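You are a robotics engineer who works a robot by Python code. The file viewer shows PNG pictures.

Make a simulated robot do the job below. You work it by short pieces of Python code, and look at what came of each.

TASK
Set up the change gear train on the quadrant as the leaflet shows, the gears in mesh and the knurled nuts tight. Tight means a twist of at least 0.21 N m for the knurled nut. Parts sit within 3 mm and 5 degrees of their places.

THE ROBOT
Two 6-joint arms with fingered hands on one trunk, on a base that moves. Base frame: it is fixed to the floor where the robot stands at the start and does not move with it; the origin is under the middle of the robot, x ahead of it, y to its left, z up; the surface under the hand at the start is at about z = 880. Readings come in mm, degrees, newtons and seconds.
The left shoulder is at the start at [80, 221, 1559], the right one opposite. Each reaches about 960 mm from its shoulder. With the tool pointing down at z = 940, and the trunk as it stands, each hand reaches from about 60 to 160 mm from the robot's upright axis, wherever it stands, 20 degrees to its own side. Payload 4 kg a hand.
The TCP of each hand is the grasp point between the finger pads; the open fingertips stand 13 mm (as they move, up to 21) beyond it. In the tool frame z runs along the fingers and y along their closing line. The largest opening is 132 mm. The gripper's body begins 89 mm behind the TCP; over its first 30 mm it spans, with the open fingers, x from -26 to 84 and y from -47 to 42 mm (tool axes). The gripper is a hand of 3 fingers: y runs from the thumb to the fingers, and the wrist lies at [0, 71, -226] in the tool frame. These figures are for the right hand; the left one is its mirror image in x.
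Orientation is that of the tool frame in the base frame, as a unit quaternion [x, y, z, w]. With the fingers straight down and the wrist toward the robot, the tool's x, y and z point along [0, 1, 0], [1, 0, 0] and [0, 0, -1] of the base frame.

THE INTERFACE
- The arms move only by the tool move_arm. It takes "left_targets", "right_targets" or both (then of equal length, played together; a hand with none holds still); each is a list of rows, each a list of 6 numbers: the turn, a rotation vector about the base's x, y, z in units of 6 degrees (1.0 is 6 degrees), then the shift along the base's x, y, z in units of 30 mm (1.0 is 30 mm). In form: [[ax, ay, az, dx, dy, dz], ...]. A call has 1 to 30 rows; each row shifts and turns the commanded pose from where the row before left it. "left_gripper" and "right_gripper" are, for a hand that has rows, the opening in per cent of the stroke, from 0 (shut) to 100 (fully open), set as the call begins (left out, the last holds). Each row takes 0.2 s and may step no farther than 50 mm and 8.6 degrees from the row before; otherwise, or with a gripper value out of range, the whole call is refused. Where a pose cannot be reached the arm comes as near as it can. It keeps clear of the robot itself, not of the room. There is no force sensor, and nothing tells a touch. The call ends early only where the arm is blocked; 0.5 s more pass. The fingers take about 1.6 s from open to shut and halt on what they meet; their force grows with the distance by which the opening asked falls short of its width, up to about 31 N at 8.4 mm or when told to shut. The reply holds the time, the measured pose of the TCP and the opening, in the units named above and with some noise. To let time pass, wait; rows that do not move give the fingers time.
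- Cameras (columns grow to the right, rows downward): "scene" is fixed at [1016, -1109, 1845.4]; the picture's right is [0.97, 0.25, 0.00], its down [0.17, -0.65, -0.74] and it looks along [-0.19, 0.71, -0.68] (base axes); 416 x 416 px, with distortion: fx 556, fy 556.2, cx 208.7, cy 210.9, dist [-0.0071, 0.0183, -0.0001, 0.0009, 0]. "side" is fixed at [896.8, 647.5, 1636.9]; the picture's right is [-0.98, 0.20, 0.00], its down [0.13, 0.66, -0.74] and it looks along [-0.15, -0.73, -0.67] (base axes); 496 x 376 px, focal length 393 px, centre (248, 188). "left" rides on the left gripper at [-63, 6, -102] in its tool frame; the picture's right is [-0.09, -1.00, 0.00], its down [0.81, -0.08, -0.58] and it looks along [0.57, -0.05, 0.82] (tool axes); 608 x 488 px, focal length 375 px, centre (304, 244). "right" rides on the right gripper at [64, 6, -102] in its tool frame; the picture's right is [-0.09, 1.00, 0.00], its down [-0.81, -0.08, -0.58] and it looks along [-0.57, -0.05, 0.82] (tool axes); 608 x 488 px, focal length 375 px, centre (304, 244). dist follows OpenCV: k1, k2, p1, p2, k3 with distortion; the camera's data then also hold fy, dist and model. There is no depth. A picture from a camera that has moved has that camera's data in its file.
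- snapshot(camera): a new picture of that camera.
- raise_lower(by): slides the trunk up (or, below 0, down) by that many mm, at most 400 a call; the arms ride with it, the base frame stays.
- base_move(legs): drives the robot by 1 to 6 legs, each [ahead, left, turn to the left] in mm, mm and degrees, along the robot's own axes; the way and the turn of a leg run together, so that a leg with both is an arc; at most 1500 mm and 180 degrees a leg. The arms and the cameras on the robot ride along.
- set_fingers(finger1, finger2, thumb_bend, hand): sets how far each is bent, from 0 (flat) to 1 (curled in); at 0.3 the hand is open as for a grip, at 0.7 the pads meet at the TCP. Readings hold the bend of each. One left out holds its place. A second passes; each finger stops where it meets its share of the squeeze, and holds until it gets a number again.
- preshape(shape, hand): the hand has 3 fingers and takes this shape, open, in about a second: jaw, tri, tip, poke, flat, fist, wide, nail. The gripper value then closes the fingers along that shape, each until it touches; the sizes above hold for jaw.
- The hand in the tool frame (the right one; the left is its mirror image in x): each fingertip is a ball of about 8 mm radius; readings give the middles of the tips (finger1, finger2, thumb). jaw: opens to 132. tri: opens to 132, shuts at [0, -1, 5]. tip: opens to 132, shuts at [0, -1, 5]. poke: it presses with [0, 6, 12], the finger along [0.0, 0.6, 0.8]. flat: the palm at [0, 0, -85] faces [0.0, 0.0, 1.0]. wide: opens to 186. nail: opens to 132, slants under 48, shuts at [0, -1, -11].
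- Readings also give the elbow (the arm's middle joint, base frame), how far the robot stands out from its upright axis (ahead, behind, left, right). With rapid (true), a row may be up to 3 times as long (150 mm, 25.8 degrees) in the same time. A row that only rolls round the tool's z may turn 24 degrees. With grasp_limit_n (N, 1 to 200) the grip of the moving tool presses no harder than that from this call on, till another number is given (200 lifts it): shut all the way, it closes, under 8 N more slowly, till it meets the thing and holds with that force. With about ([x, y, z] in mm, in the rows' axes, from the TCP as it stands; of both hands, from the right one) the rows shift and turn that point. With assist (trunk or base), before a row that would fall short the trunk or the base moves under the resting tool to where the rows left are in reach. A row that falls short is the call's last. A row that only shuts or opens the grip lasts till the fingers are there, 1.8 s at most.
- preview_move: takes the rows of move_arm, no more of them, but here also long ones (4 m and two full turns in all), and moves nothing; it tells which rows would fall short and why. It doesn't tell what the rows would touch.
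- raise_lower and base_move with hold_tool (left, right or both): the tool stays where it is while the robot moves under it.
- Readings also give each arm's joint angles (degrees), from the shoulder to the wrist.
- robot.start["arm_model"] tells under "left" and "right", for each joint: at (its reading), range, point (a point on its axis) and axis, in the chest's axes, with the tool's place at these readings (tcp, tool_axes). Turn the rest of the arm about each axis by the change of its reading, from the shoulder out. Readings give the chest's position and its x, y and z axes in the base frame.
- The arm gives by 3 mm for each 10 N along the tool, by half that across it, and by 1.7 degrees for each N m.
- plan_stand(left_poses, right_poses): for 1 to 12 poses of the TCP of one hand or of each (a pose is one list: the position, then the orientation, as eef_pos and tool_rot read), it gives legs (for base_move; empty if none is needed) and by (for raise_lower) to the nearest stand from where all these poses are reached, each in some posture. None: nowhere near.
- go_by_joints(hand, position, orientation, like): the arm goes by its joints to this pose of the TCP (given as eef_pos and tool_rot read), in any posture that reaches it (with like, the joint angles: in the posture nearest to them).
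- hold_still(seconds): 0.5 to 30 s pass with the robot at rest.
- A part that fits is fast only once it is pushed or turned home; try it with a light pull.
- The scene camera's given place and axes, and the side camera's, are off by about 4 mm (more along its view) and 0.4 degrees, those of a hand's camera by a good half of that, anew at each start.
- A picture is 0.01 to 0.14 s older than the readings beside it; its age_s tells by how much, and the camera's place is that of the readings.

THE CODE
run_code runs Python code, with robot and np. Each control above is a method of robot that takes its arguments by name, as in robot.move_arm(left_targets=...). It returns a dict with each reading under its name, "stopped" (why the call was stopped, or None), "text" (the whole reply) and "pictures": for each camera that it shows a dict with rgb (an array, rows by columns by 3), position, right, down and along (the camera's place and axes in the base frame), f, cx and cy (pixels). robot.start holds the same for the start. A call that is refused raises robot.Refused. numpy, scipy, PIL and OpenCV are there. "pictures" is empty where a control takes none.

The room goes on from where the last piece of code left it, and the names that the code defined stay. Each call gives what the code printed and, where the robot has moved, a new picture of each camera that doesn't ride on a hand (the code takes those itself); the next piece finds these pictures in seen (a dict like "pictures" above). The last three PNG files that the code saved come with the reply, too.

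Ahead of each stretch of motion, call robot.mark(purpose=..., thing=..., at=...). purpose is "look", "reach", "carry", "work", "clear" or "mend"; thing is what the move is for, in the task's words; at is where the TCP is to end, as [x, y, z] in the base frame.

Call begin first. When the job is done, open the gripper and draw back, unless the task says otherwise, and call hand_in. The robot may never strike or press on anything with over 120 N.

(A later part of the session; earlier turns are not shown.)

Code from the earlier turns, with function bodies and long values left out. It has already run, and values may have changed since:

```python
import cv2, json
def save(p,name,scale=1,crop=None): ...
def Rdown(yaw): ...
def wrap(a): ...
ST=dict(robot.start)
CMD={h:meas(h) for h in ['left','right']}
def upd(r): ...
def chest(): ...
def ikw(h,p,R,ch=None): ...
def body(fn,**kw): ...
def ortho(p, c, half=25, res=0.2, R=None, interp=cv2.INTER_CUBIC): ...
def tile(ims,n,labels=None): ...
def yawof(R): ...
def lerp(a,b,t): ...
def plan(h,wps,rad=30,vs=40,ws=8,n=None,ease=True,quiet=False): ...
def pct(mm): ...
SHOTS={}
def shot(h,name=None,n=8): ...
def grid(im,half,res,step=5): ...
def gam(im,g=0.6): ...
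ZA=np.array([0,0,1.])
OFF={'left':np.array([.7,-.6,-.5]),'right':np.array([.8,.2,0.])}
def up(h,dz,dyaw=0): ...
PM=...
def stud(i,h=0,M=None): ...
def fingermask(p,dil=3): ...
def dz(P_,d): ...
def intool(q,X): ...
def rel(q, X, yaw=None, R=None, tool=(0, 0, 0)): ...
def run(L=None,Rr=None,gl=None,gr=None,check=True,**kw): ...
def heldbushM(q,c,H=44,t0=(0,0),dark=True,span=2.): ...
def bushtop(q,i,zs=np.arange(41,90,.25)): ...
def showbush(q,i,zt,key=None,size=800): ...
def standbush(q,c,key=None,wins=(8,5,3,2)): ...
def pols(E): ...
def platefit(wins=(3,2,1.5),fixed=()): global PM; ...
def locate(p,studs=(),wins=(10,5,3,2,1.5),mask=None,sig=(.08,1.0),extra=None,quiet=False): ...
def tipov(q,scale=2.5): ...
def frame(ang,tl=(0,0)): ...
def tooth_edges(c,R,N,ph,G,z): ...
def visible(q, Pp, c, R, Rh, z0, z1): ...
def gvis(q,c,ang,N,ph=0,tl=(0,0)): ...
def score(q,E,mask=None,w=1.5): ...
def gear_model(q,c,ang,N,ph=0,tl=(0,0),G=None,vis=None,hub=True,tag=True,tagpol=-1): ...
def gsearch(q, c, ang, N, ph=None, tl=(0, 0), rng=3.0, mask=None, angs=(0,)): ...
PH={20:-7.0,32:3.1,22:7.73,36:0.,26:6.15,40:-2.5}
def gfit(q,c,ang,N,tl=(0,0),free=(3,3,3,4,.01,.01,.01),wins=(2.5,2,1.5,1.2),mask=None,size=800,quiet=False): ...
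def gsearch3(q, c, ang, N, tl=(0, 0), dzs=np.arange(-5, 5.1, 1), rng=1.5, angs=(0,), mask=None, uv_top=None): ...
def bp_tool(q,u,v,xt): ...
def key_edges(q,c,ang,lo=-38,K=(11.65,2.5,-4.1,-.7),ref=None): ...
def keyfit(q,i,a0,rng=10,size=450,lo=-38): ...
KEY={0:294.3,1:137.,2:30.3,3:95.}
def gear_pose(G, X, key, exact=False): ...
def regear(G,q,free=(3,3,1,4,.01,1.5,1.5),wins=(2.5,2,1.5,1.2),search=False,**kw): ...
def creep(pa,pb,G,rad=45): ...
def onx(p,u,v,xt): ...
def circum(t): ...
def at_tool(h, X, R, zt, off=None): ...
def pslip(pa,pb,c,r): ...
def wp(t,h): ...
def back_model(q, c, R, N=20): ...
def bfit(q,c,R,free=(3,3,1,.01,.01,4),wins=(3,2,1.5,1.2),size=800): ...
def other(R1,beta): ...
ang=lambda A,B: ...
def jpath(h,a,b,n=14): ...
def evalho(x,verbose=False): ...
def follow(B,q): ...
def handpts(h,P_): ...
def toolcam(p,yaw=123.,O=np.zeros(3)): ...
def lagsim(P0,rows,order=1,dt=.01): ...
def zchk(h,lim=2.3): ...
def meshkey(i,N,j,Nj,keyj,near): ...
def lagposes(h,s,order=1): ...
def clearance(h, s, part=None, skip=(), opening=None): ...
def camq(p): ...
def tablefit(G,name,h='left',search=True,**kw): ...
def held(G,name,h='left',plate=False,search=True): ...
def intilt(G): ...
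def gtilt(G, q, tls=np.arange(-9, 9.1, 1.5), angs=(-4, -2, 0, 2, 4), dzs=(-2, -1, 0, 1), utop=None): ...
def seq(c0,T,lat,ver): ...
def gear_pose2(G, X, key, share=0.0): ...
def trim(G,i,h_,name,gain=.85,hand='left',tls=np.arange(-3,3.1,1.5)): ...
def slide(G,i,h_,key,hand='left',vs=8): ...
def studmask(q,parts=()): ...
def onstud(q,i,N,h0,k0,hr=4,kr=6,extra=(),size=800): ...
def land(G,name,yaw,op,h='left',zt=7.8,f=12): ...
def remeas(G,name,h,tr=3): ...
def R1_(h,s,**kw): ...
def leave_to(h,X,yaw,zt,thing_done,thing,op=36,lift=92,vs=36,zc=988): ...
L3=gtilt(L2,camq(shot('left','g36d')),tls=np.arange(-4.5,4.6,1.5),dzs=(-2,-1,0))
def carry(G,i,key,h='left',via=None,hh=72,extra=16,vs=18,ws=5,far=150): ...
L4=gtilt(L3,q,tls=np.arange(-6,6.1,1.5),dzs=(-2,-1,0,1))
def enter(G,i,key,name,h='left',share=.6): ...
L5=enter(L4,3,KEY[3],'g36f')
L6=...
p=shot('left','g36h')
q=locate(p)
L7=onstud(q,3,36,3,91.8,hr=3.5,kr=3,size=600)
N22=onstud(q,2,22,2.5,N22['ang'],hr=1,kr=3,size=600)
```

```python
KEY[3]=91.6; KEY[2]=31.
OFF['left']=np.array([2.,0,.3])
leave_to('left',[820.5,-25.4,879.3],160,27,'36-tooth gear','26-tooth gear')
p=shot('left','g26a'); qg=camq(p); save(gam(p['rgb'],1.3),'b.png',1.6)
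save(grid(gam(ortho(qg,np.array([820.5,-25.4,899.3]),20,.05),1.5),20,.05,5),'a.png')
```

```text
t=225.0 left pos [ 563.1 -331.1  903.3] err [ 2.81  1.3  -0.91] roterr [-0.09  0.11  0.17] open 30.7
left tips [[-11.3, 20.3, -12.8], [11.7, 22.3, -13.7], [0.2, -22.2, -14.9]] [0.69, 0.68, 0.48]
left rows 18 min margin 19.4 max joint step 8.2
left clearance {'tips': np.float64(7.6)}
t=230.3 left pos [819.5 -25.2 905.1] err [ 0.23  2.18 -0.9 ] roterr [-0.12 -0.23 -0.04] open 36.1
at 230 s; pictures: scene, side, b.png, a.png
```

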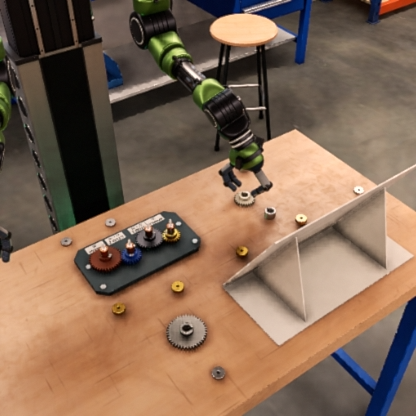

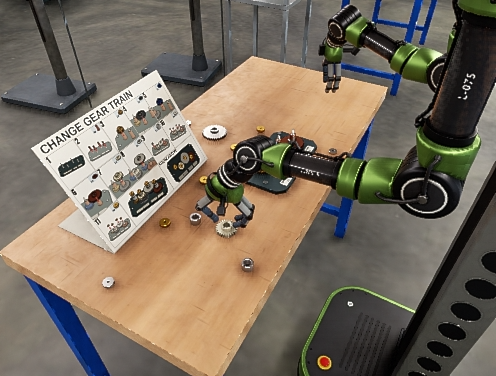

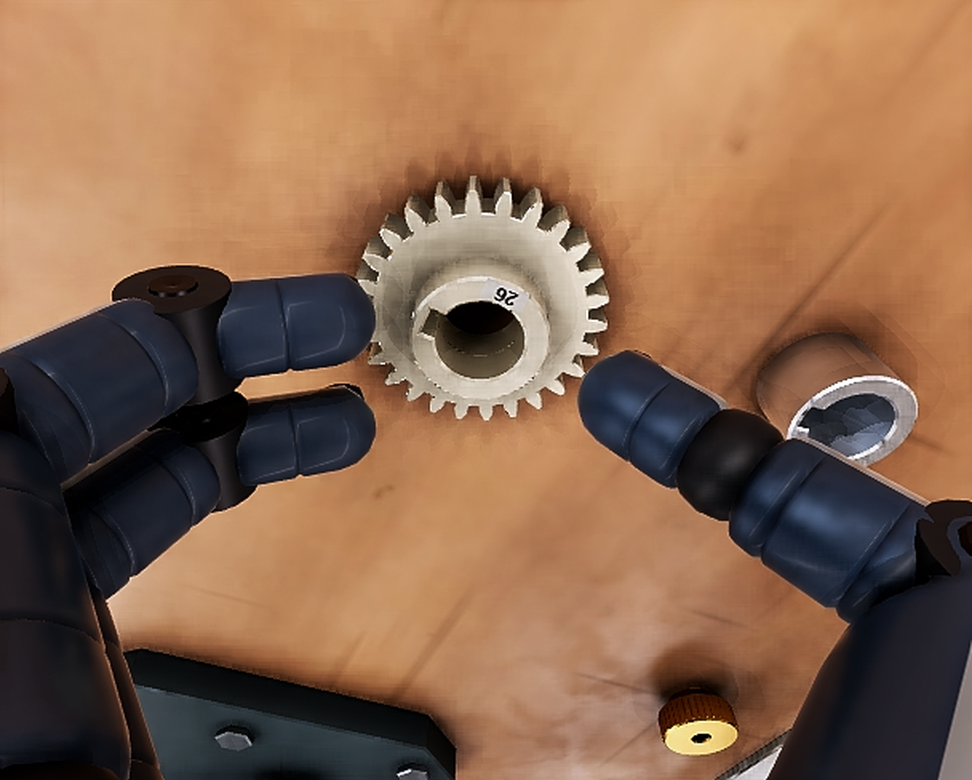

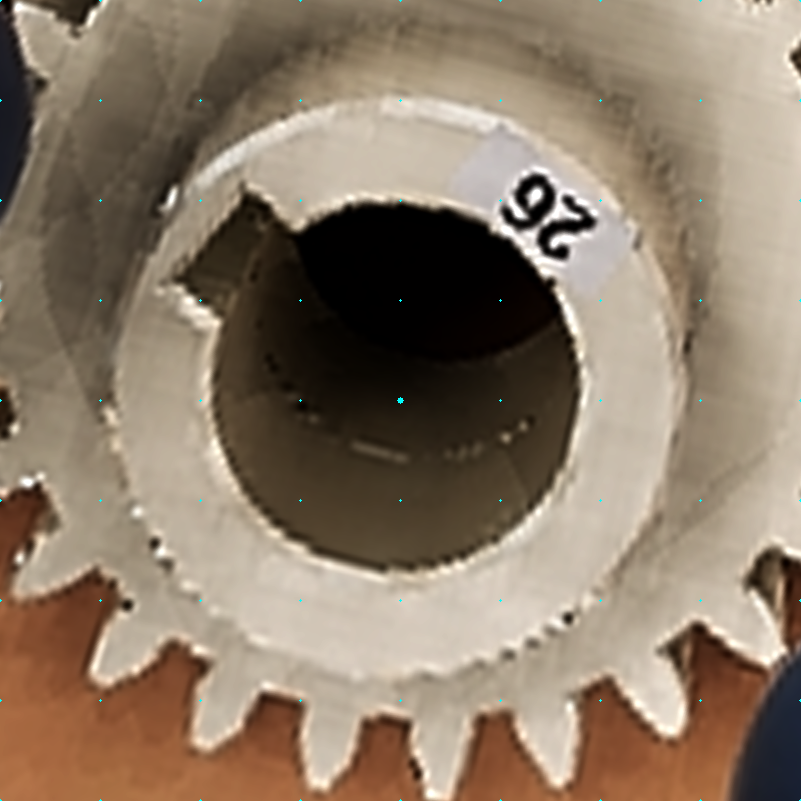

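```python
c,a=gsearch3(qg,np.array([820.4,-24.7,879.3]),142,26,dzs=np.arange(-2,2.1,1),rng=1,angs=(-3,-1.5,0,1.5,3),mask=fingermask(qg))
M1=gfit(qg,c,a,26,free=(3,3,3,4,3,.01,.01),size=600)
assert abs(M1['ph']-PH[26])<1.5 and M1['inf']['frac']>.55
M2=land(M1,'g26b',160,30,f=12)
save(tile([M1['im'],cv2.resize(M2['im'],M1['im'].shape[:2])],2),'a.png')
if ST['left_opening']<25.5:
    robot.mark(purpose='carry',thing='26-tooth gear',at=[float(x) for x in stud(1,33)])
    run([up('left',d) for d in (2,7,14,22,28,30)])
    M3=gtilt(M2,camq(shot('left','g26d')),tls=np.arange(-4.5,4.6,1.5),dzs=(-2,-1,0)); print(intilt(M3),circum(ST['left_fingertips']),ST['left_fingertips'],ST['left_opening'])
    save(M3['im'],'b.png')
```

```text
gear 26 c [820.14 -25.17 879.4 ] key 141.2 ph 6.12 tilt [ 0. -0.] frac 0.8 rms 0.27 in tool [-0.75  0.15 27.2 ]
t=231.7 left pos [823.4 -28.3 888.5] err [2.79 0.8  1.9 ] roterr [-0.22 -0.29  0.05] open 30.3
gear 26 c [820.77 -25.51 879.19] key 140.8 ph 6.15 tilt [0. 0.] frac 0.6 rms 0.27 in tool [-2.97  3.58  8.91]
t=232.8 left pos [821.5 -29.2 887.5] err [ 0.89 -0.1   0.9 ] roterr [-0.12 -0.23 -0.04] open 22.8
left tips [[-12.5, 19.6, -11.2], [12.1, 18.1, -10.2], [-0.1, -18.9, -13.4]] [0.68, 0.7, 0.48]
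[-1.2  2.5 12.5]
gear 26 c [819.88 -25.19 877.67] key 140.9 ph 6.15 tilt [0. 0.] frac 0.59 rms 0.3 in tool [-3.56  2.61  8.63]
t=234.5 left pos [822.  -28.8 917.5] err [1.39 0.3  0.9 ] roterr [-0.12 -0.23 -0.04] open 22.8
gear 26 c [821.33 -25.06 907.9 ] key 141.3 ph 6.15 tilt [-0.27 -0.28] frac 0.59 rms 0.32 in tool [-3.47  2.64  8.8 ]
finger side z 8.91 thumb side z 8.67 x-tilt -0.2 [-2.4  3.  13. ] [[-11.6, 21.8, -10.7], [12.1, 18.1, -10.2], [-0.1, -18.9, -13.4]] 22.8
at 234 s; pictures: scene, side, a.png, b.png
```

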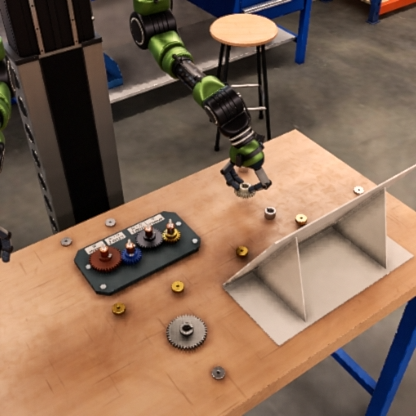

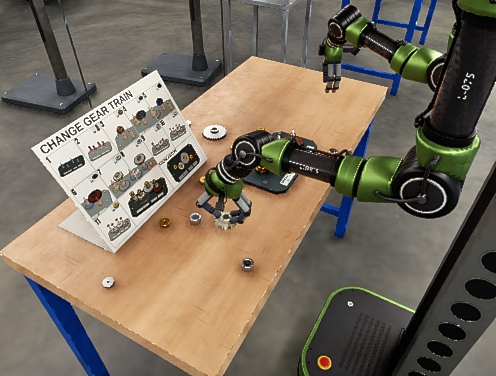

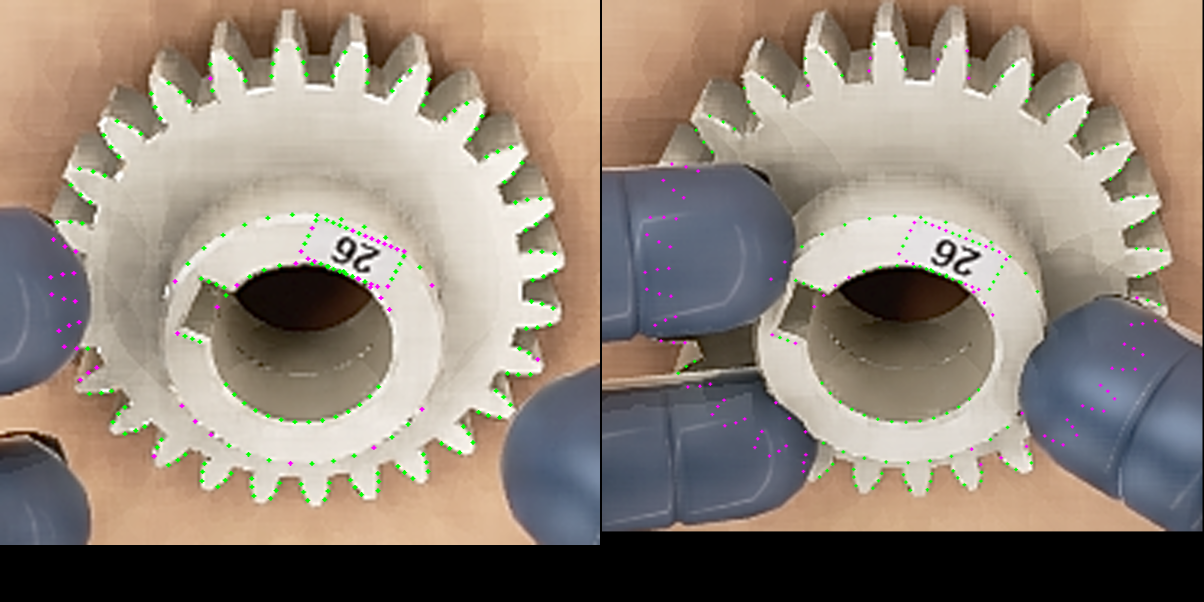

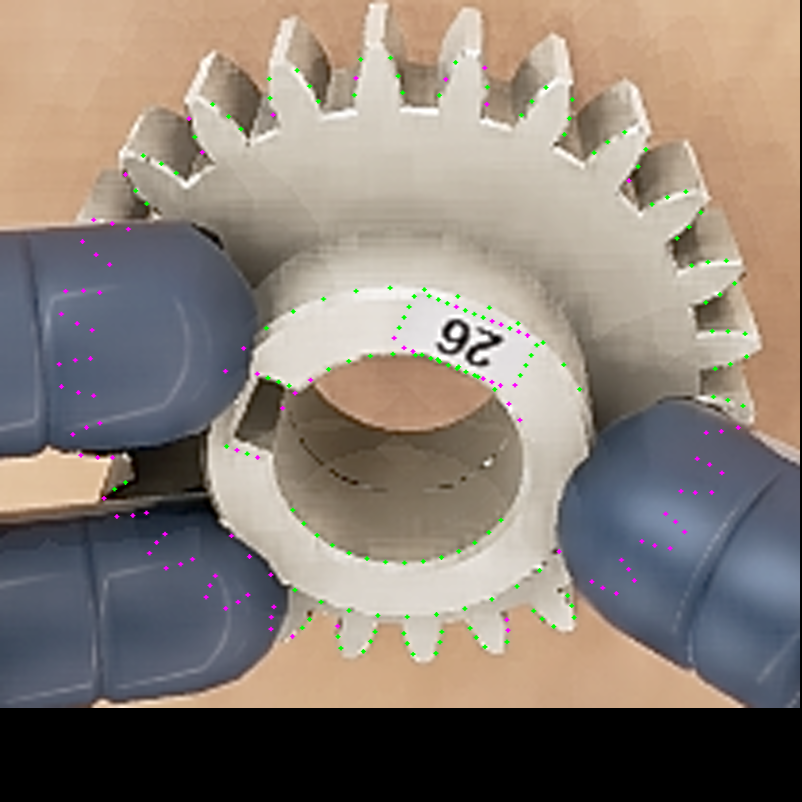

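```python
N32=onstud(locate(SHOTS['g22g'],quiet=True),1,32,2.6,144,hr=1,kr=4,size=600); KEY[1]=N32['ang']
OFF['left']=np.array([1.2,-1.,0.])
carry(M3,1,KEY[1],far=130,vs=22)
p=shot('left','g26e'); q=locate(p); M4=gtilt(M3,q,tls=np.arange(-6,6.1,1.5),dzs=(-2,-1,0,1)); print(intilt(M4),'off',M4['c']-stud(1,72))
save(M4['im'],'a.png'); save(gam(p['rgb']),'b.png',1.6)
```

```text
g32 on s1 h 2.5 key 143.6 off [-0.14  0.52] tilt [-0.12 -0.11] frac 0.15 in tool [-63.81  28.81   8.17]
left rows 17 min margin 24.5 max joint step 3.5
yaw 162.3
left clearance {'tips': np.float64(24.2), 'part': np.float64(14.6)}
t=238.9 left pos [ 639.4 -244.8  976.7] err [2.23 1.29 1.31] roterr [ 0.11  0.18 -0.36] open 22.0
locate [-0.03  0.02  0.04  0.67 -1.52 -0.36] inliers 126 of 127 rms 0.13 sd [0.24 0.16 0.11] tcp-cmd [3.39 0.04 1.87]
gear 26 c [ 638.14 -241.59  968.46] key 143.4 ph 6.15 tilt [0.03 1.32] frac 0.56 rms 0.27 in tool [-3.51  3.65  8.82]
finger side z 8.44 thumb side z 9.23 x-tilt -0.4 off [1.24 1.38 1.85]
at 239 s; pictures: scene, side, a.png, b.png
```

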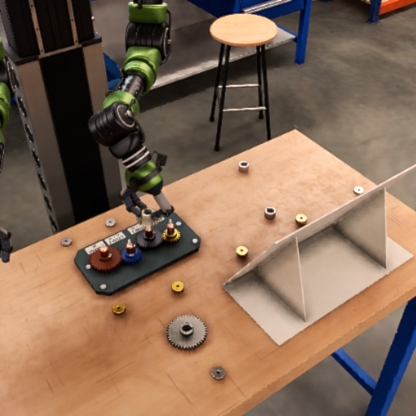

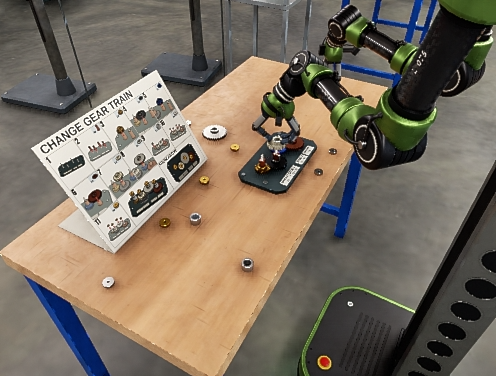

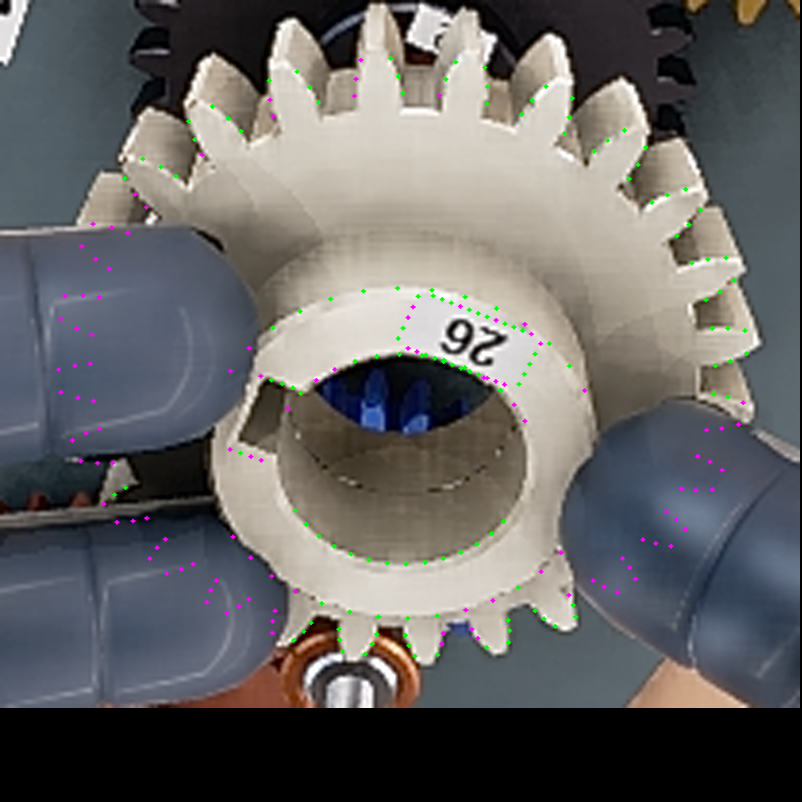

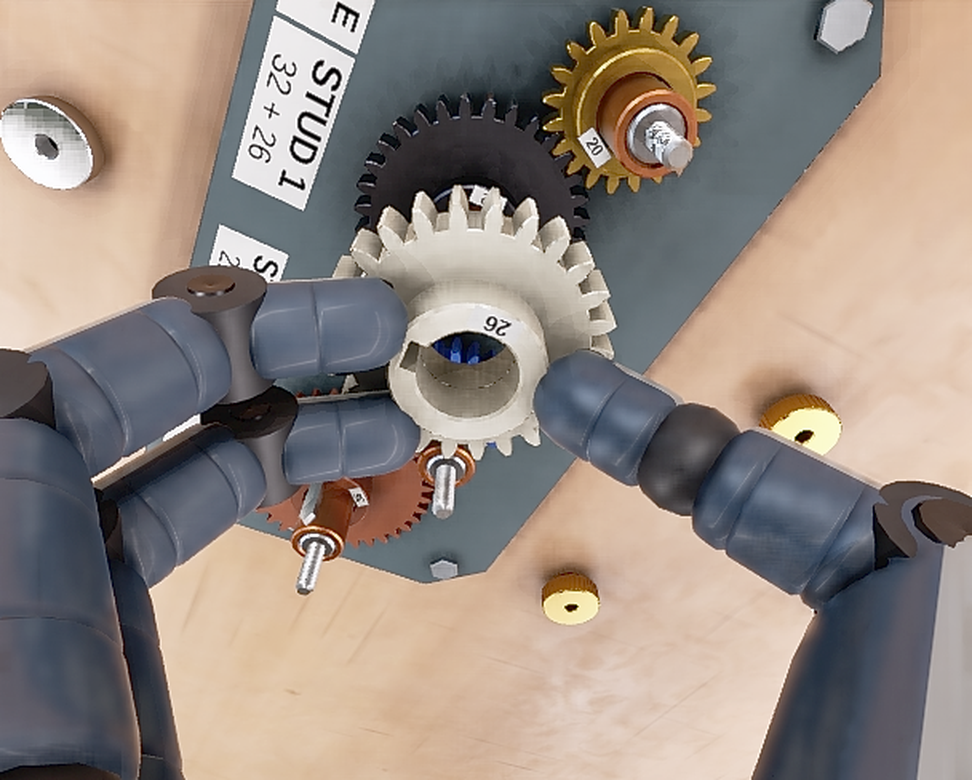

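```python
M5=enter(M4,1,KEY[1],'g26f')
if M5.get('h',99)<38.5:
    slide(M5,1,21.8,M5['ang'],vs=6)
    p=shot('left','g26g'); q=locate(p); M6=onstud(q,1,26,23,M5['ang'],hr=3.5,kr=3); save(M6['im'],'a.png'); save(gam(p['rgb']),'b.png',1.6)
```

```text
t=240.2 left pos [ 637.3 -248.4  949.6] err [ 1.06 -1.42  0.73] roterr [-0.14  0.08  0.09] open 22.0
gear 26 c [ 637.01 -244.1   940.56] key 144.0 ph 6.15 tilt [-0.16  0.32] frac 0.54 rms 0.28 in tool [-3.36  2.82  8.78]
finger side z 8.47 thumb side z 9.12 x-tilt -0.5 off [ 0.11 -1.13 -0.84]
t=241.4 left pos [ 638.2 -246.   940.2] err [2.01 0.41 0.78] roterr [-0.14  0.08  0.09] open 22.0
gear 26 c [ 636.72 -242.92  931.24] key 144.1 ph 6.15 tilt [ 0.4 -0. ] frac 0.51 rms 0.24 in tool [-3.69  2.73  8.9 ]
finger side z 8.63 thumb side z 9.19 x-tilt 0.1 off [-0.17  0.05  0.14]
t=242.6 left pos [ 637.6 -247.7  925.4] err [ 1.33 -1.27  0.82] roterr [-0.14  0.08  0.02] open 22.3
locate [ 0.08 -0.04  0.06  0.43 -0.71  1.41] inliers 106 of 108 rms 0.14 sd [0.18 0.11 0.09] tcp-cmd [ 2.07 -0.55  1.42]
g26 on s1 h 22.7 key 143.7 off [-0.02 -0.02] tilt [-0.25 -0.09] frac 0.50 in tool [-3.32  2.71  8.69]
at 243 s; pictures: scene, side, a.png, b.png
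```

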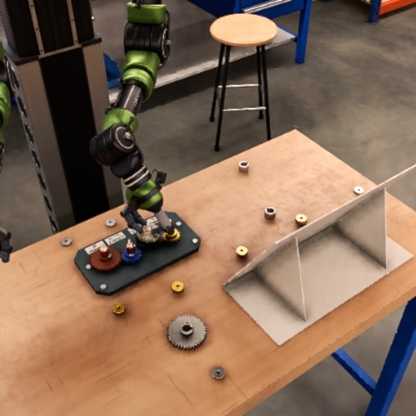

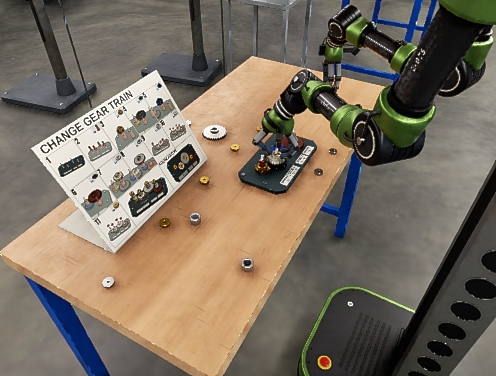

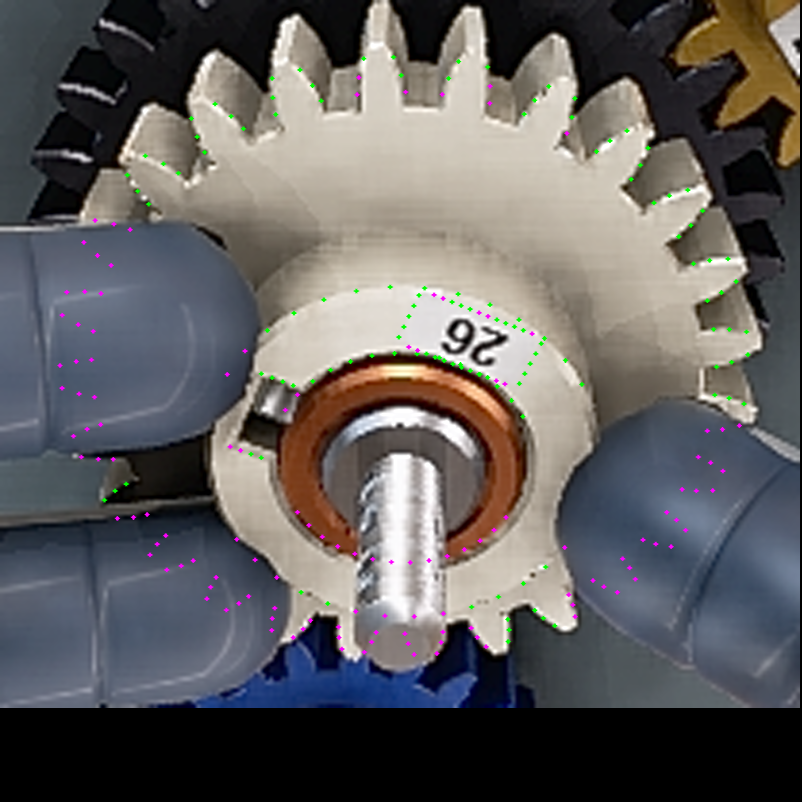

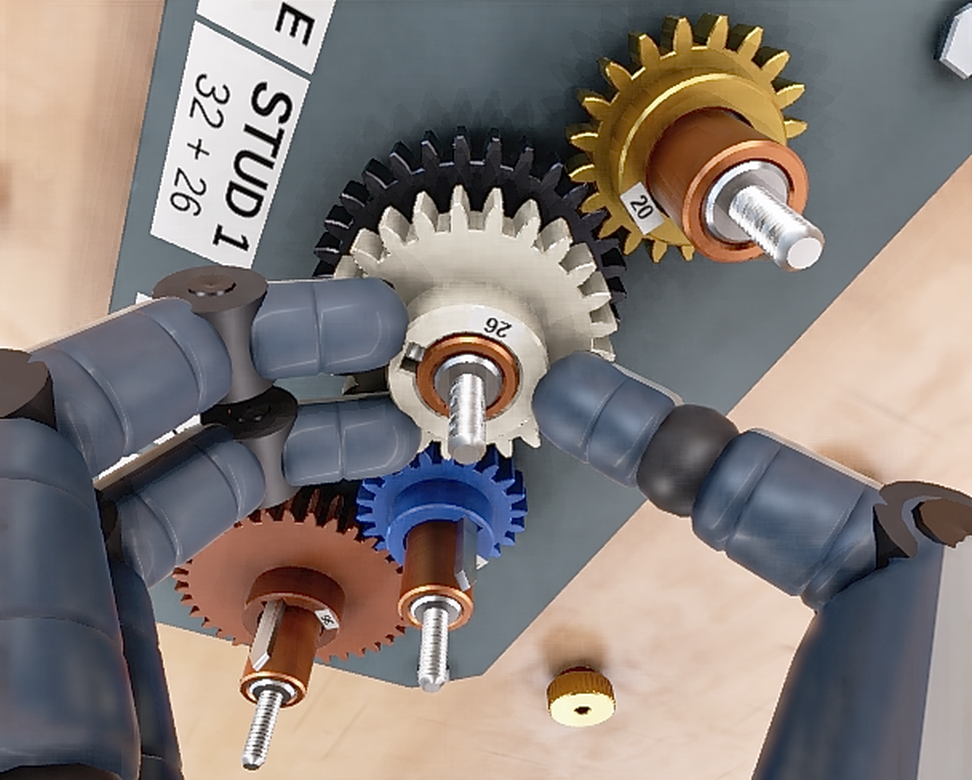

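```python
KEY[1]=143.7
c0,C0=chest()
def yr(h,X,dzc,m=4,rng=range(0,360,4)):
    ok=[y for y in rng if ikw(h,np.array(X,float),Rdown(y),(c0+[0,0,dzc],C0))[1]>m]
    if not ok: return '-'
    segs=[];a=ok[0]
    for u_,v_ in zip(ok,ok[1:]+[None]):
        if v_!=u_+4: segs.append((a,u_)); a=v_
    return segs
T_={'g40':('right',[794,-463,888]),'w2':('right',[880,-539,879]),'w3':('right',[438,-287,879]),'w4R':('right',[516,-197,879]),'n3':('right',[742,-359,880]),'n4':('right',[638,-446,880]),'n2R':('right',[856,-219,880]),
 's2R':('right',stud(2,33)),'s2Rhi':('right',stud(2,100)),'s3R':('right',stud(3,60)),'s1R':('right',stud(1,60)),'s0R':('right',stud(0,60)),
 'sp1':('left',[792,101,895]),'sp2':('left',[896,-69,895]),'w1':('left',[1108,84,879]),'w4L':('left',[516,-197,879]),'n1':('left',[975,-72,880]),'n2L':('left',[856,-219,880]),
 's0L':('left',stud(0,60)),'s0Lhi':('left',stud(0,105)),'s1L':('left',stud(1,60)),'s2L':('left',stud(2,60)),'s3L':('left',stud(3,60))}
for k,(h,X) in T_.items(): print(k,*[f'{d}:{yr(h,X,d)}' for d in (0,-60,-120,-200)])
```

```text
g40 0:- -60:- -120:[(100, 140), (160, 200)] -200:[(64, 136), (160, 232)]
w2 0:- -60:- -120:- -200:-
w3 0:[(8, 136), (148, 276)] -60:[(28, 132), (152, 256)] -120:[(44, 132), (152, 240)] -200:[(60, 132), (152, 224)]
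w4R 0:[(28, 156), (172, 300)] -60:[(52, 156), (172, 276)] -120:[(68, 156), (176, 264)] -200:[(84, 152), (176, 248)]
n3 0:[(104, 148), (164, 208)] -60:[(64, 144), (164, 248)] -120:[(24, 144), (164, 284)] -200:[(48, 144), (168, 264)]
n4 0:[(52, 132), (148, 228)] -60:[(8, 132), (152, 276)] -120:[(16, 132), (152, 264)] -200:[(44, 128), (152, 240)]
n2R 0:- -60:[(140, 164), (180, 200)] -120:[(104, 160), (180, 240)] -200:[(68, 160), (184, 272)]
s2R 0:[(24, 144), (164, 284)] -60:[(44, 144), (164, 264)] -120:[(60, 144), (168, 248)] -200:[(76, 140), (168, 232)]
s2Rhi 0:[(48, 144), (164, 260)] -60:[(60, 144), (168, 248)] -120:[(72, 140), (168, 236)] -200:[(92, 140), (168, 220)]
s3R 0:[(32, 140), (156, 264)] -60:[(48, 136), (160, 248)] -120:[(60, 136), (160, 236)] -200:[(76, 132), (164, 216)]
s1R 0:[(44, 152), (172, 280)] -60:[(60, 152), (176, 264)] -120:[(72, 152), (176, 252)] -200:[(92, 148), (176, 236)]
s0R 0:[(40, 156), (176, 296)] -60:[(60, 156), (180, 272)] -120:[(76, 156), (180, 260)] -200:[(92, 152), (180, 244)]
sp1 0:[(28, 148), (164, 284)] -60:[(48, 148), (168, 268)] -120:[(64, 148), (168, 252)] -200:[(80, 148), (168, 236)]
sp2 0:[(0, 136), (152, 356)] -60:[(16, 132), (152, 272)] -120:[(36, 132), (156, 252)] -200:[(56, 132), (156, 232)]
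w1 0:- -60:[(104, 160), (176, 232)] -120:[(72, 156), (176, 264)] -200:[(32, 156), (180, 304)]
w4L 0:[(0, 80), (100, 356)] -60:[(0, 80), (100, 212), (328, 356)] -120:[(0, 80), (100, 196), (348, 356)] -200:[(4, 76), (104, 176)]
n1 0:[(72, 140), (156, 224)] -60:[(28, 140), (156, 268)] -120:[(16, 136), (160, 280)] -200:[(48, 136), (160, 248)]
n2L 0:[(60, 120), (136, 196)] -60:[(16, 120), (136, 240)] -120:[(0, 116), (140, 280), (288, 296), (320, 328), (336, 356)] -200:[(24, 116), (140, 232)]
s0L 0:[(0, 100), (120, 236), (344, 356)] -60:[(4, 100), (124, 216)] -120:[(20, 100), (124, 204)] -200:[(36, 96), (124, 188)]
s0Lhi 0:[(0, 100), (124, 220)] -60:[(16, 100), (124, 208)] -120:[(28, 96), (124, 196)] -200:[(44, 96), (128, 176)]
s1L 0:[(0, 96), (116, 232), (336, 356)] -60:[(0, 92), (116, 212)] -120:[(12, 92), (116, 196)] -200:[(28, 92), (120, 180)]
s2L 0:[(0, 92), (112, 252), (312, 356)] -60:[(0, 88), (112, 220), (344, 356)] -120:[(0, 88), (112, 200)] -200:[(16, 88), (116, 184)]
s3L 0:[(0, 84), (104, 220), (328, 356)] -60:[(0, 84), (104, 220), (332, 356)] -120:[(0, 84), (108, 200), (352, 356)] -200:[(8, 80), (108, 180)]
at 243 s; pictures: none, as the robot has not moved
```

```python
N22=onstud(q,2,22,2.6,31,hr=1,kr=4); k2,_=keyfit(q,2,30); k3,_=keyfit(q,3,92); N20=onstud(q,0,20,2.6,295.5,hr=1,kr=4)
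robot.mark(purpose='clear',thing='26-tooth gear',at=[float(x) for x in CMD['left'][0]+[0,0,80]])
run([up('left',1.5)]*3,gl=pct(38)); print(ST['left_fingertips'])
r=robot.preshape(shape='nail',hand='right'); upd(r)
PLs=at_tool('left',[791.5,100.9,880],Rdown(238),52+130); PRg=at_tool('right',[794,-463,879.3],Rdown(118),62+130)
sL=plan('left',[up('left',95),PLs],rad=35,vs=34,ws=7); sR=plan('right',[PRg],vs=34,ws=7,n=len(sL))
assert clearance('left',sL)>5
robot.mark(purpose='reach',thing='40-tooth gear',at=[float(x) for x in PRg[0]-[0,0,183]])
run(sL,sR,gr=pct(36))
```

```text
g22 on s2 h 2.6 key 30.7 off [-0.4  -1.07] tilt [-0.12  0.01] frac 0.57 in tool [64.06  5.68 28.39]
key 2 32.5 32.7 score 8.7 2.0 frac 0.33
key 3 91.5 91.9 score 22.2 6.3 frac 0.64
g20 on s0 h 2.2 key 295.1 off [ 0.14 -0.34] tilt [ 0.23 -0.69] frac 0.70 in tool [-38.29 -35.79  29.83]
t=243.8 left pos [ 636.9 -245.3  925.9] err [ 0.63  1.13 -0.18] roterr [-0.14  0.08  0.09] open 38.0
[[-12.1, 28.0, -10.2], [11.6, 27.0, -10.5], [0.4, -28.9, -11.6]]
left rows 17 min margin 8.3 max joint step 6.2
right rows 17 min margin 29.4 max joint step 5.9
left clearance {'tips': np.float64(14.4)}
t=249.3 left pos [ 793.8  104.3 1063.5] err [1.4  2.06 1.5 ] roterr [ 0.    0.   -0.27] open 38.1
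t=249.3 right pos [ 795.3 -466.6 1069.3] err [ 2.74 -1.06 -2.5 ] roterr [0.33 0.08 0.02] open 36.0
at 249 s; pictures: scene, side
```

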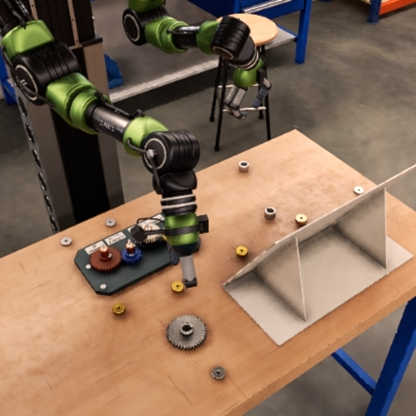

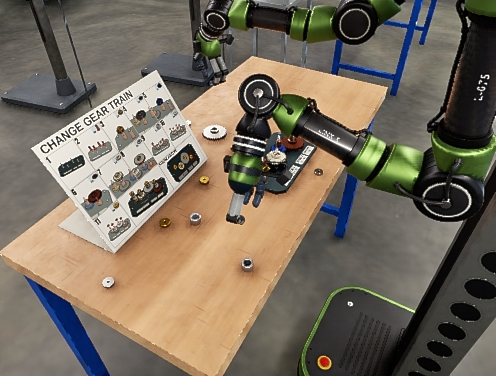

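```python
print(ST['left_elbow'],ST['right_elbow'])
c_before={h:(CMD[h][0].copy(),CMD[h][1].copy()) for h in CMD}
body(robot.raise_lower,by=-130)
print({h:(CMD[h][0],c_before[h][0]) for h in CMD})
p=shot('right','g40a'); qg=camq(p); pl=shot('left','sp1a')
save(gam(p['rgb']),'b.png',1.6); save(gam(pl['rgb']),'c.png',1.6)
save(grid(gam(ortho(qg,np.array([794,-463,899.3]),20,.05),1.),20,.05,5),'a.png')
```

```text
[482.3, 240.9, 1215.5] [455.2, -243.4, 1315.1]
None t 251.3 [308.9, 99.2, -41.3] [315.6, 97.0, 1458.1] [-710.0, 130.0] [795.2, 104.9, 935.6] [795.3, -467.8, 942.0]
{'left': (array([795.2, 104.9, 935.6]), array([ 792.4 ,  102.24, 1062.  ])), 'right': (array([ 795.3, -467.8,  942. ]), array([ 792.56, -465.54, 1071.8 ]))}
at 251 s; pictures: scene, side, b.png, c.png, a.png
```

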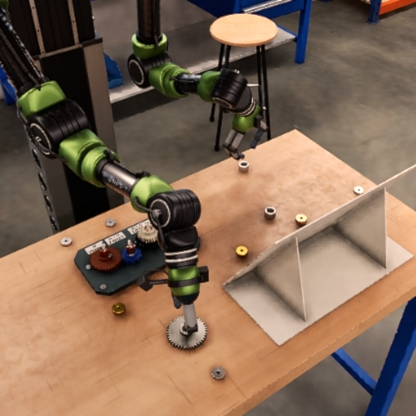

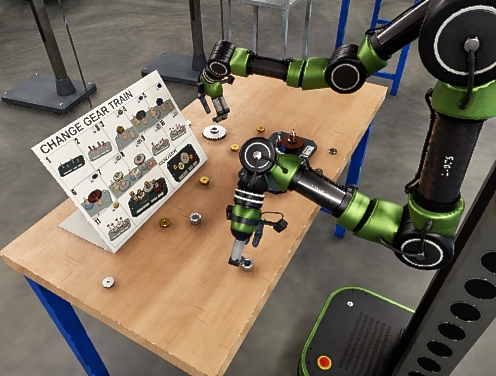

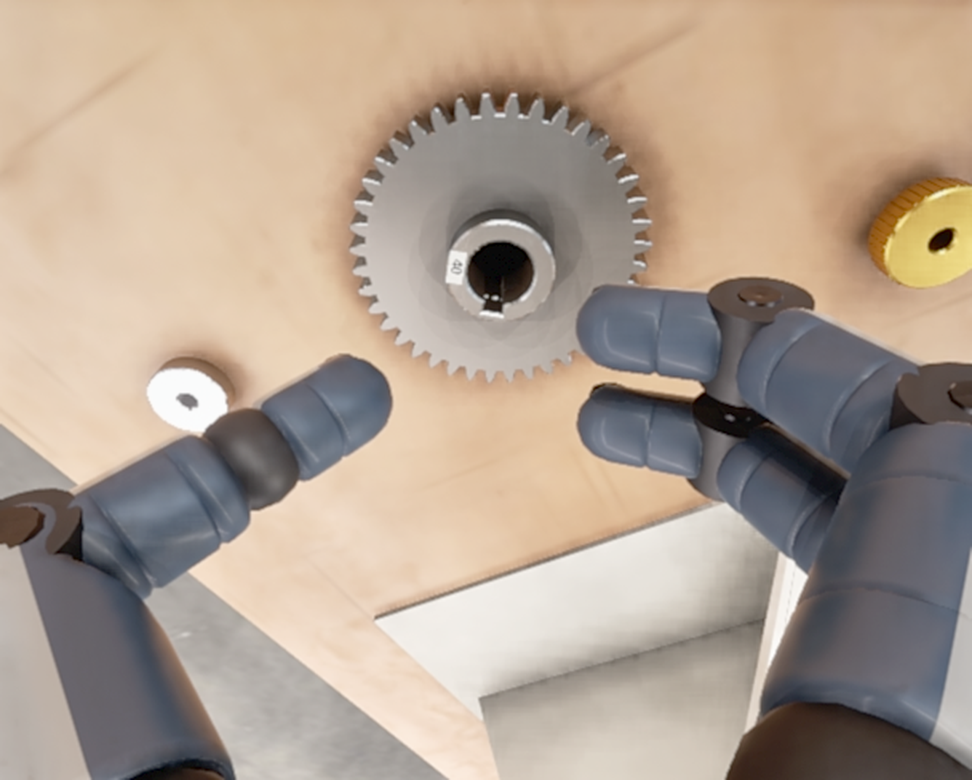

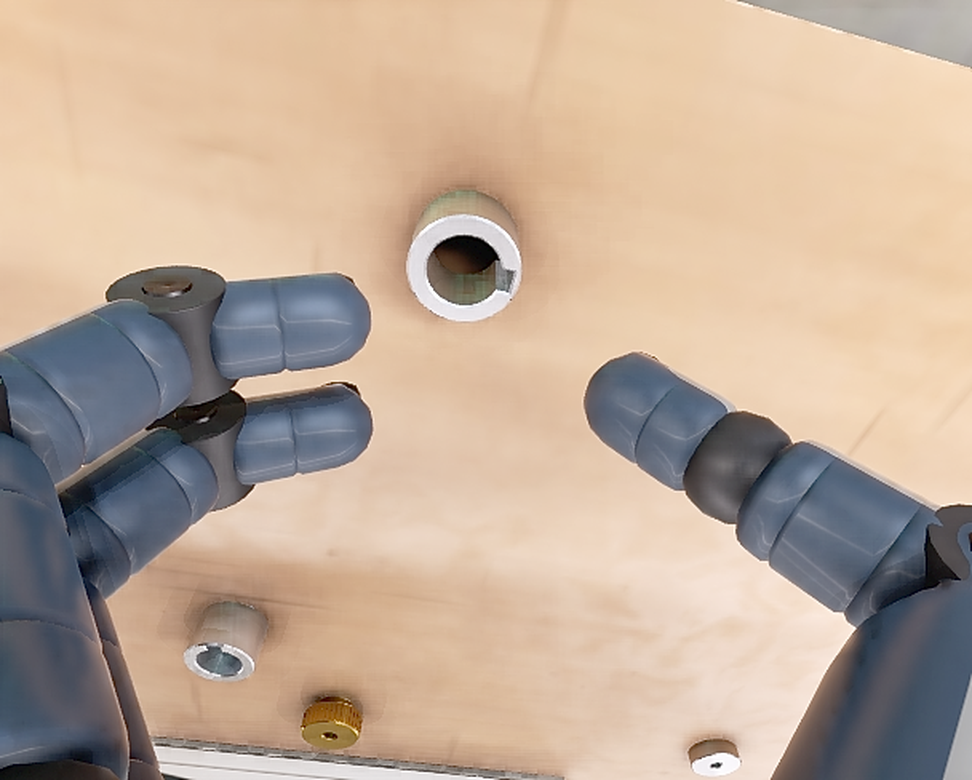

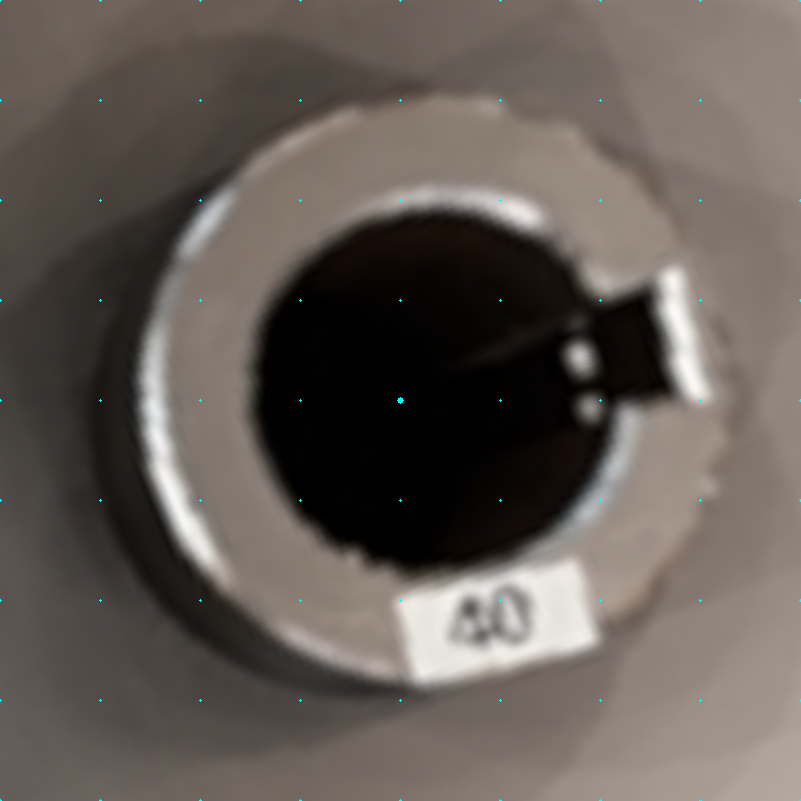

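```python
c,a=gsearch3(qg,np.array([795.7,-462.5,879.3]),12,40,dzs=np.arange(-2,2.1,1),rng=1,angs=(-3,-1.5,0,1.5,3),mask=fingermask(qg))
U0=gfit(qg,c,a,40,free=(3,3,3,4,3,.01,.01),size=600)
yaw=135+U0['ang']-30.7; print(yaw, ikw('right',U0['c']+[0,0,7],Rdown(yaw))[1])
P1=rel(qg,U0['c'],yaw,tool=(-1.2,2,22))
run(None,plan('right',[P1],vs=13))
U1=tablefit(U0,'g40b','right')
save(tile([U0['im'],cv2.resize(U1['im'],U0['im'].shape[:2])],2),'a.png')
```

```text
gear 40 c [ 795.35 -462.65  881.  ] key 12.8 ph -2.87 tilt [-0.  0.] frac 0.76 rms 0.3 in tool [-1.16  4.11 62.51]
117.11299427334428 23.904991877115226
right rows 6 min margin 27.7 max joint step 2.3
t=252.8 right pos [ 792.4 -464.8  900.5] err [-1.75  0.79 -1.02] roterr [-0.11 -0.03  0.29] open 36.0
gear 40 c [ 794.36 -461.92  878.88] key 12.4 ph -2.5 tilt [-0.  0.] frac 0.65 rms 0.35 in tool [-0.85  1.92 22.25]
at 253 s; pictures: scene, side, a.png
```

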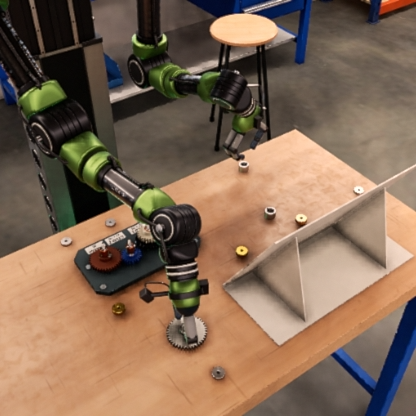

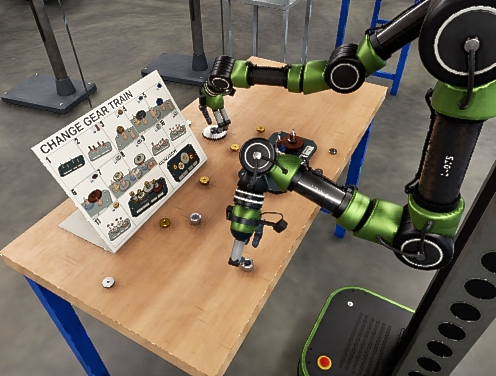

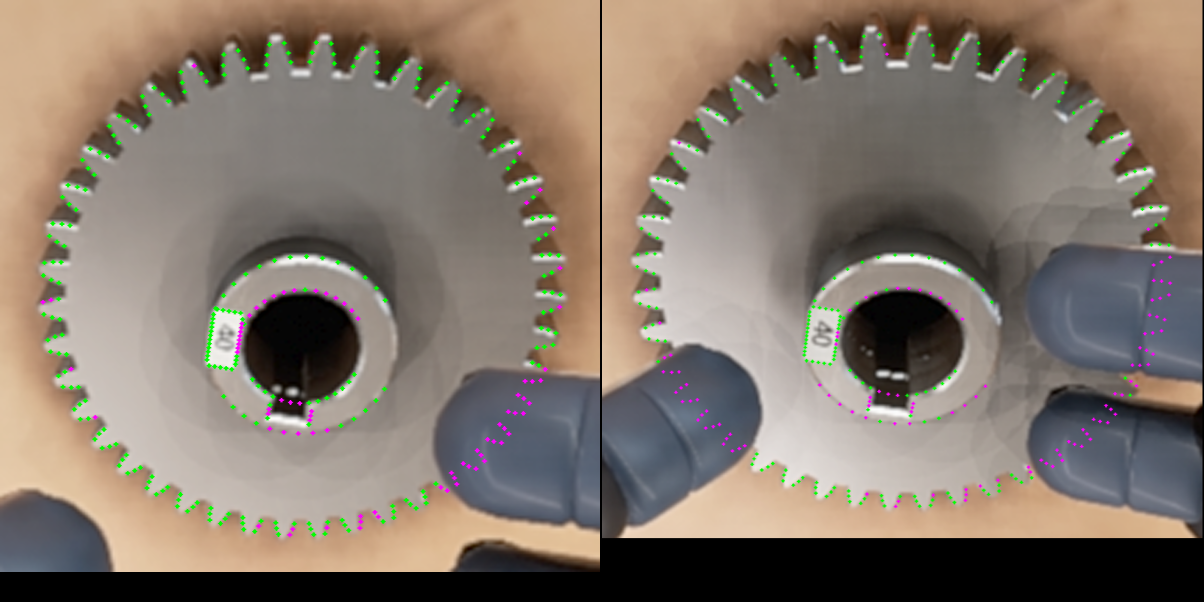

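```python
U2=land(U1,'g40c',yaw,31,h='right',zt=7.2,f=22)
save(U2['im'],'a.png'); save(gam(U2['q']['rgb']),'b.png',1.6)
```

```text
t=254.4 right pos [ 793.9 -465.3  888.5] err [0.12 0.57 2.03] roterr [-0.42 -0.22  0.29] open 30.1
gear 40 c [ 793.44 -462.3   879.72] key 12.4 ph -2.5 tilt [-0.  0.] frac 0.62 rms 0.35 in tool [-1.2   1.99  8.7 ]
t=255.3 right pos [ 794.6 -465.7  887.4] err [0.82 0.17 0.93] roterr [-0.2  -0.17  0.29] open 22.9
right tips [[12.1, 18.8, -10.7], [-12.3, 19.8, -11.2], [0.0, -19.6, -13.0]] [0.69, 0.69, 0.48]
[-0.8  2.3 12.9]
gear 40 c [ 793.29 -462.3   879.79] key 12.4 ph -2.5 tilt [-0.  0.] frac 0.56 rms 0.35 in tool [-1.03  2.19  8.13]
at 255 s; pictures: scene, side, a.png, b.png
```

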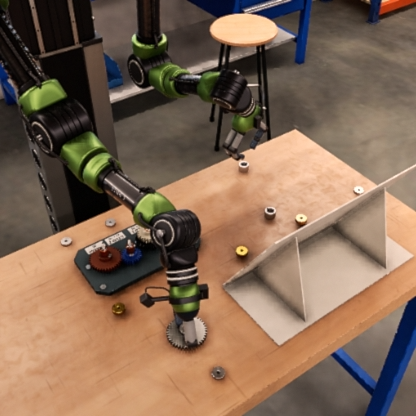

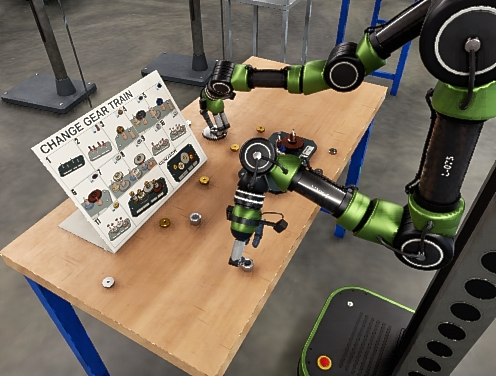

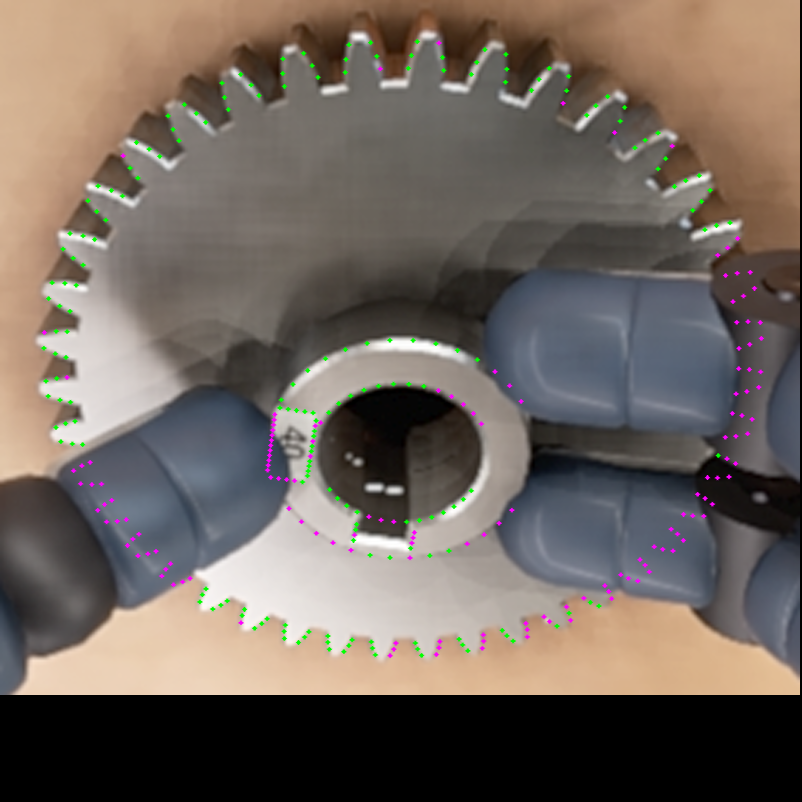

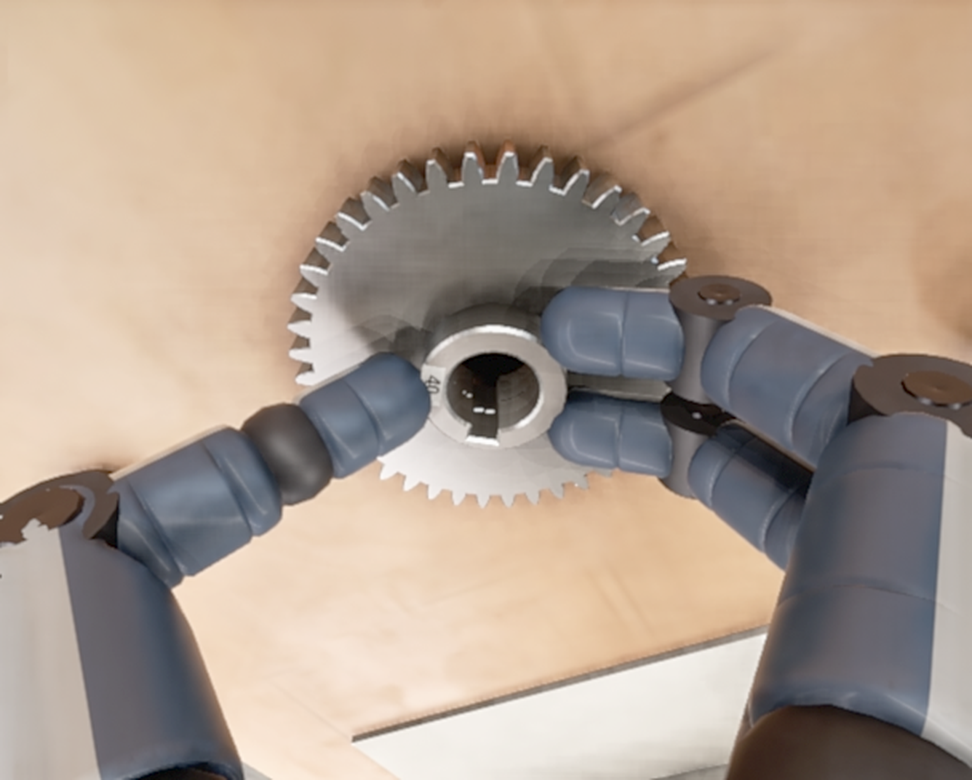

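```python
robot.mark(purpose='carry',thing='40-tooth gear',at=[float(x) for x in stud(2,33)])
run(None,[up('right',d) for d in (2,6,11,16,20,22)])
U3=gtilt(U2,camq(shot('right','g40d')),tls=np.arange(-6,6.1,1.5),dzs=(-3,-2,-1,0)); print(intilt(U2),'|',intilt(U3),circum(ST['right_fingertips']),ST['right_fingertips'],ST['right_opening'])
save(U3['im'],'a.png')
```

```text
t=256.9 right pos [ 791.5 -465.6  907.2] err [-2.28  0.27 -1.27] roterr [-0.11 -0.03  0.29] open 21.6
gear 40 c [ 793.04 -462.41  899.59] key 13.5 ph -2.5 tilt [-1.71 -2.75] frac 0.56 rms 0.34 in tool [-2.22  1.8   9.03]
finger side z 8.13 thumb side z 8.13 x-tilt -0.0 | finger side z 9.95 thumb side z 8.01 x-tilt 1.7 [-1.7  3.1 12.3] [[11.9, 18.1, -9.4], [-12.0, 20.5, -9.8], [-0.8, -18.2, -13.7]] 21.6
at 257 s; pictures: scene, side, a.png
```

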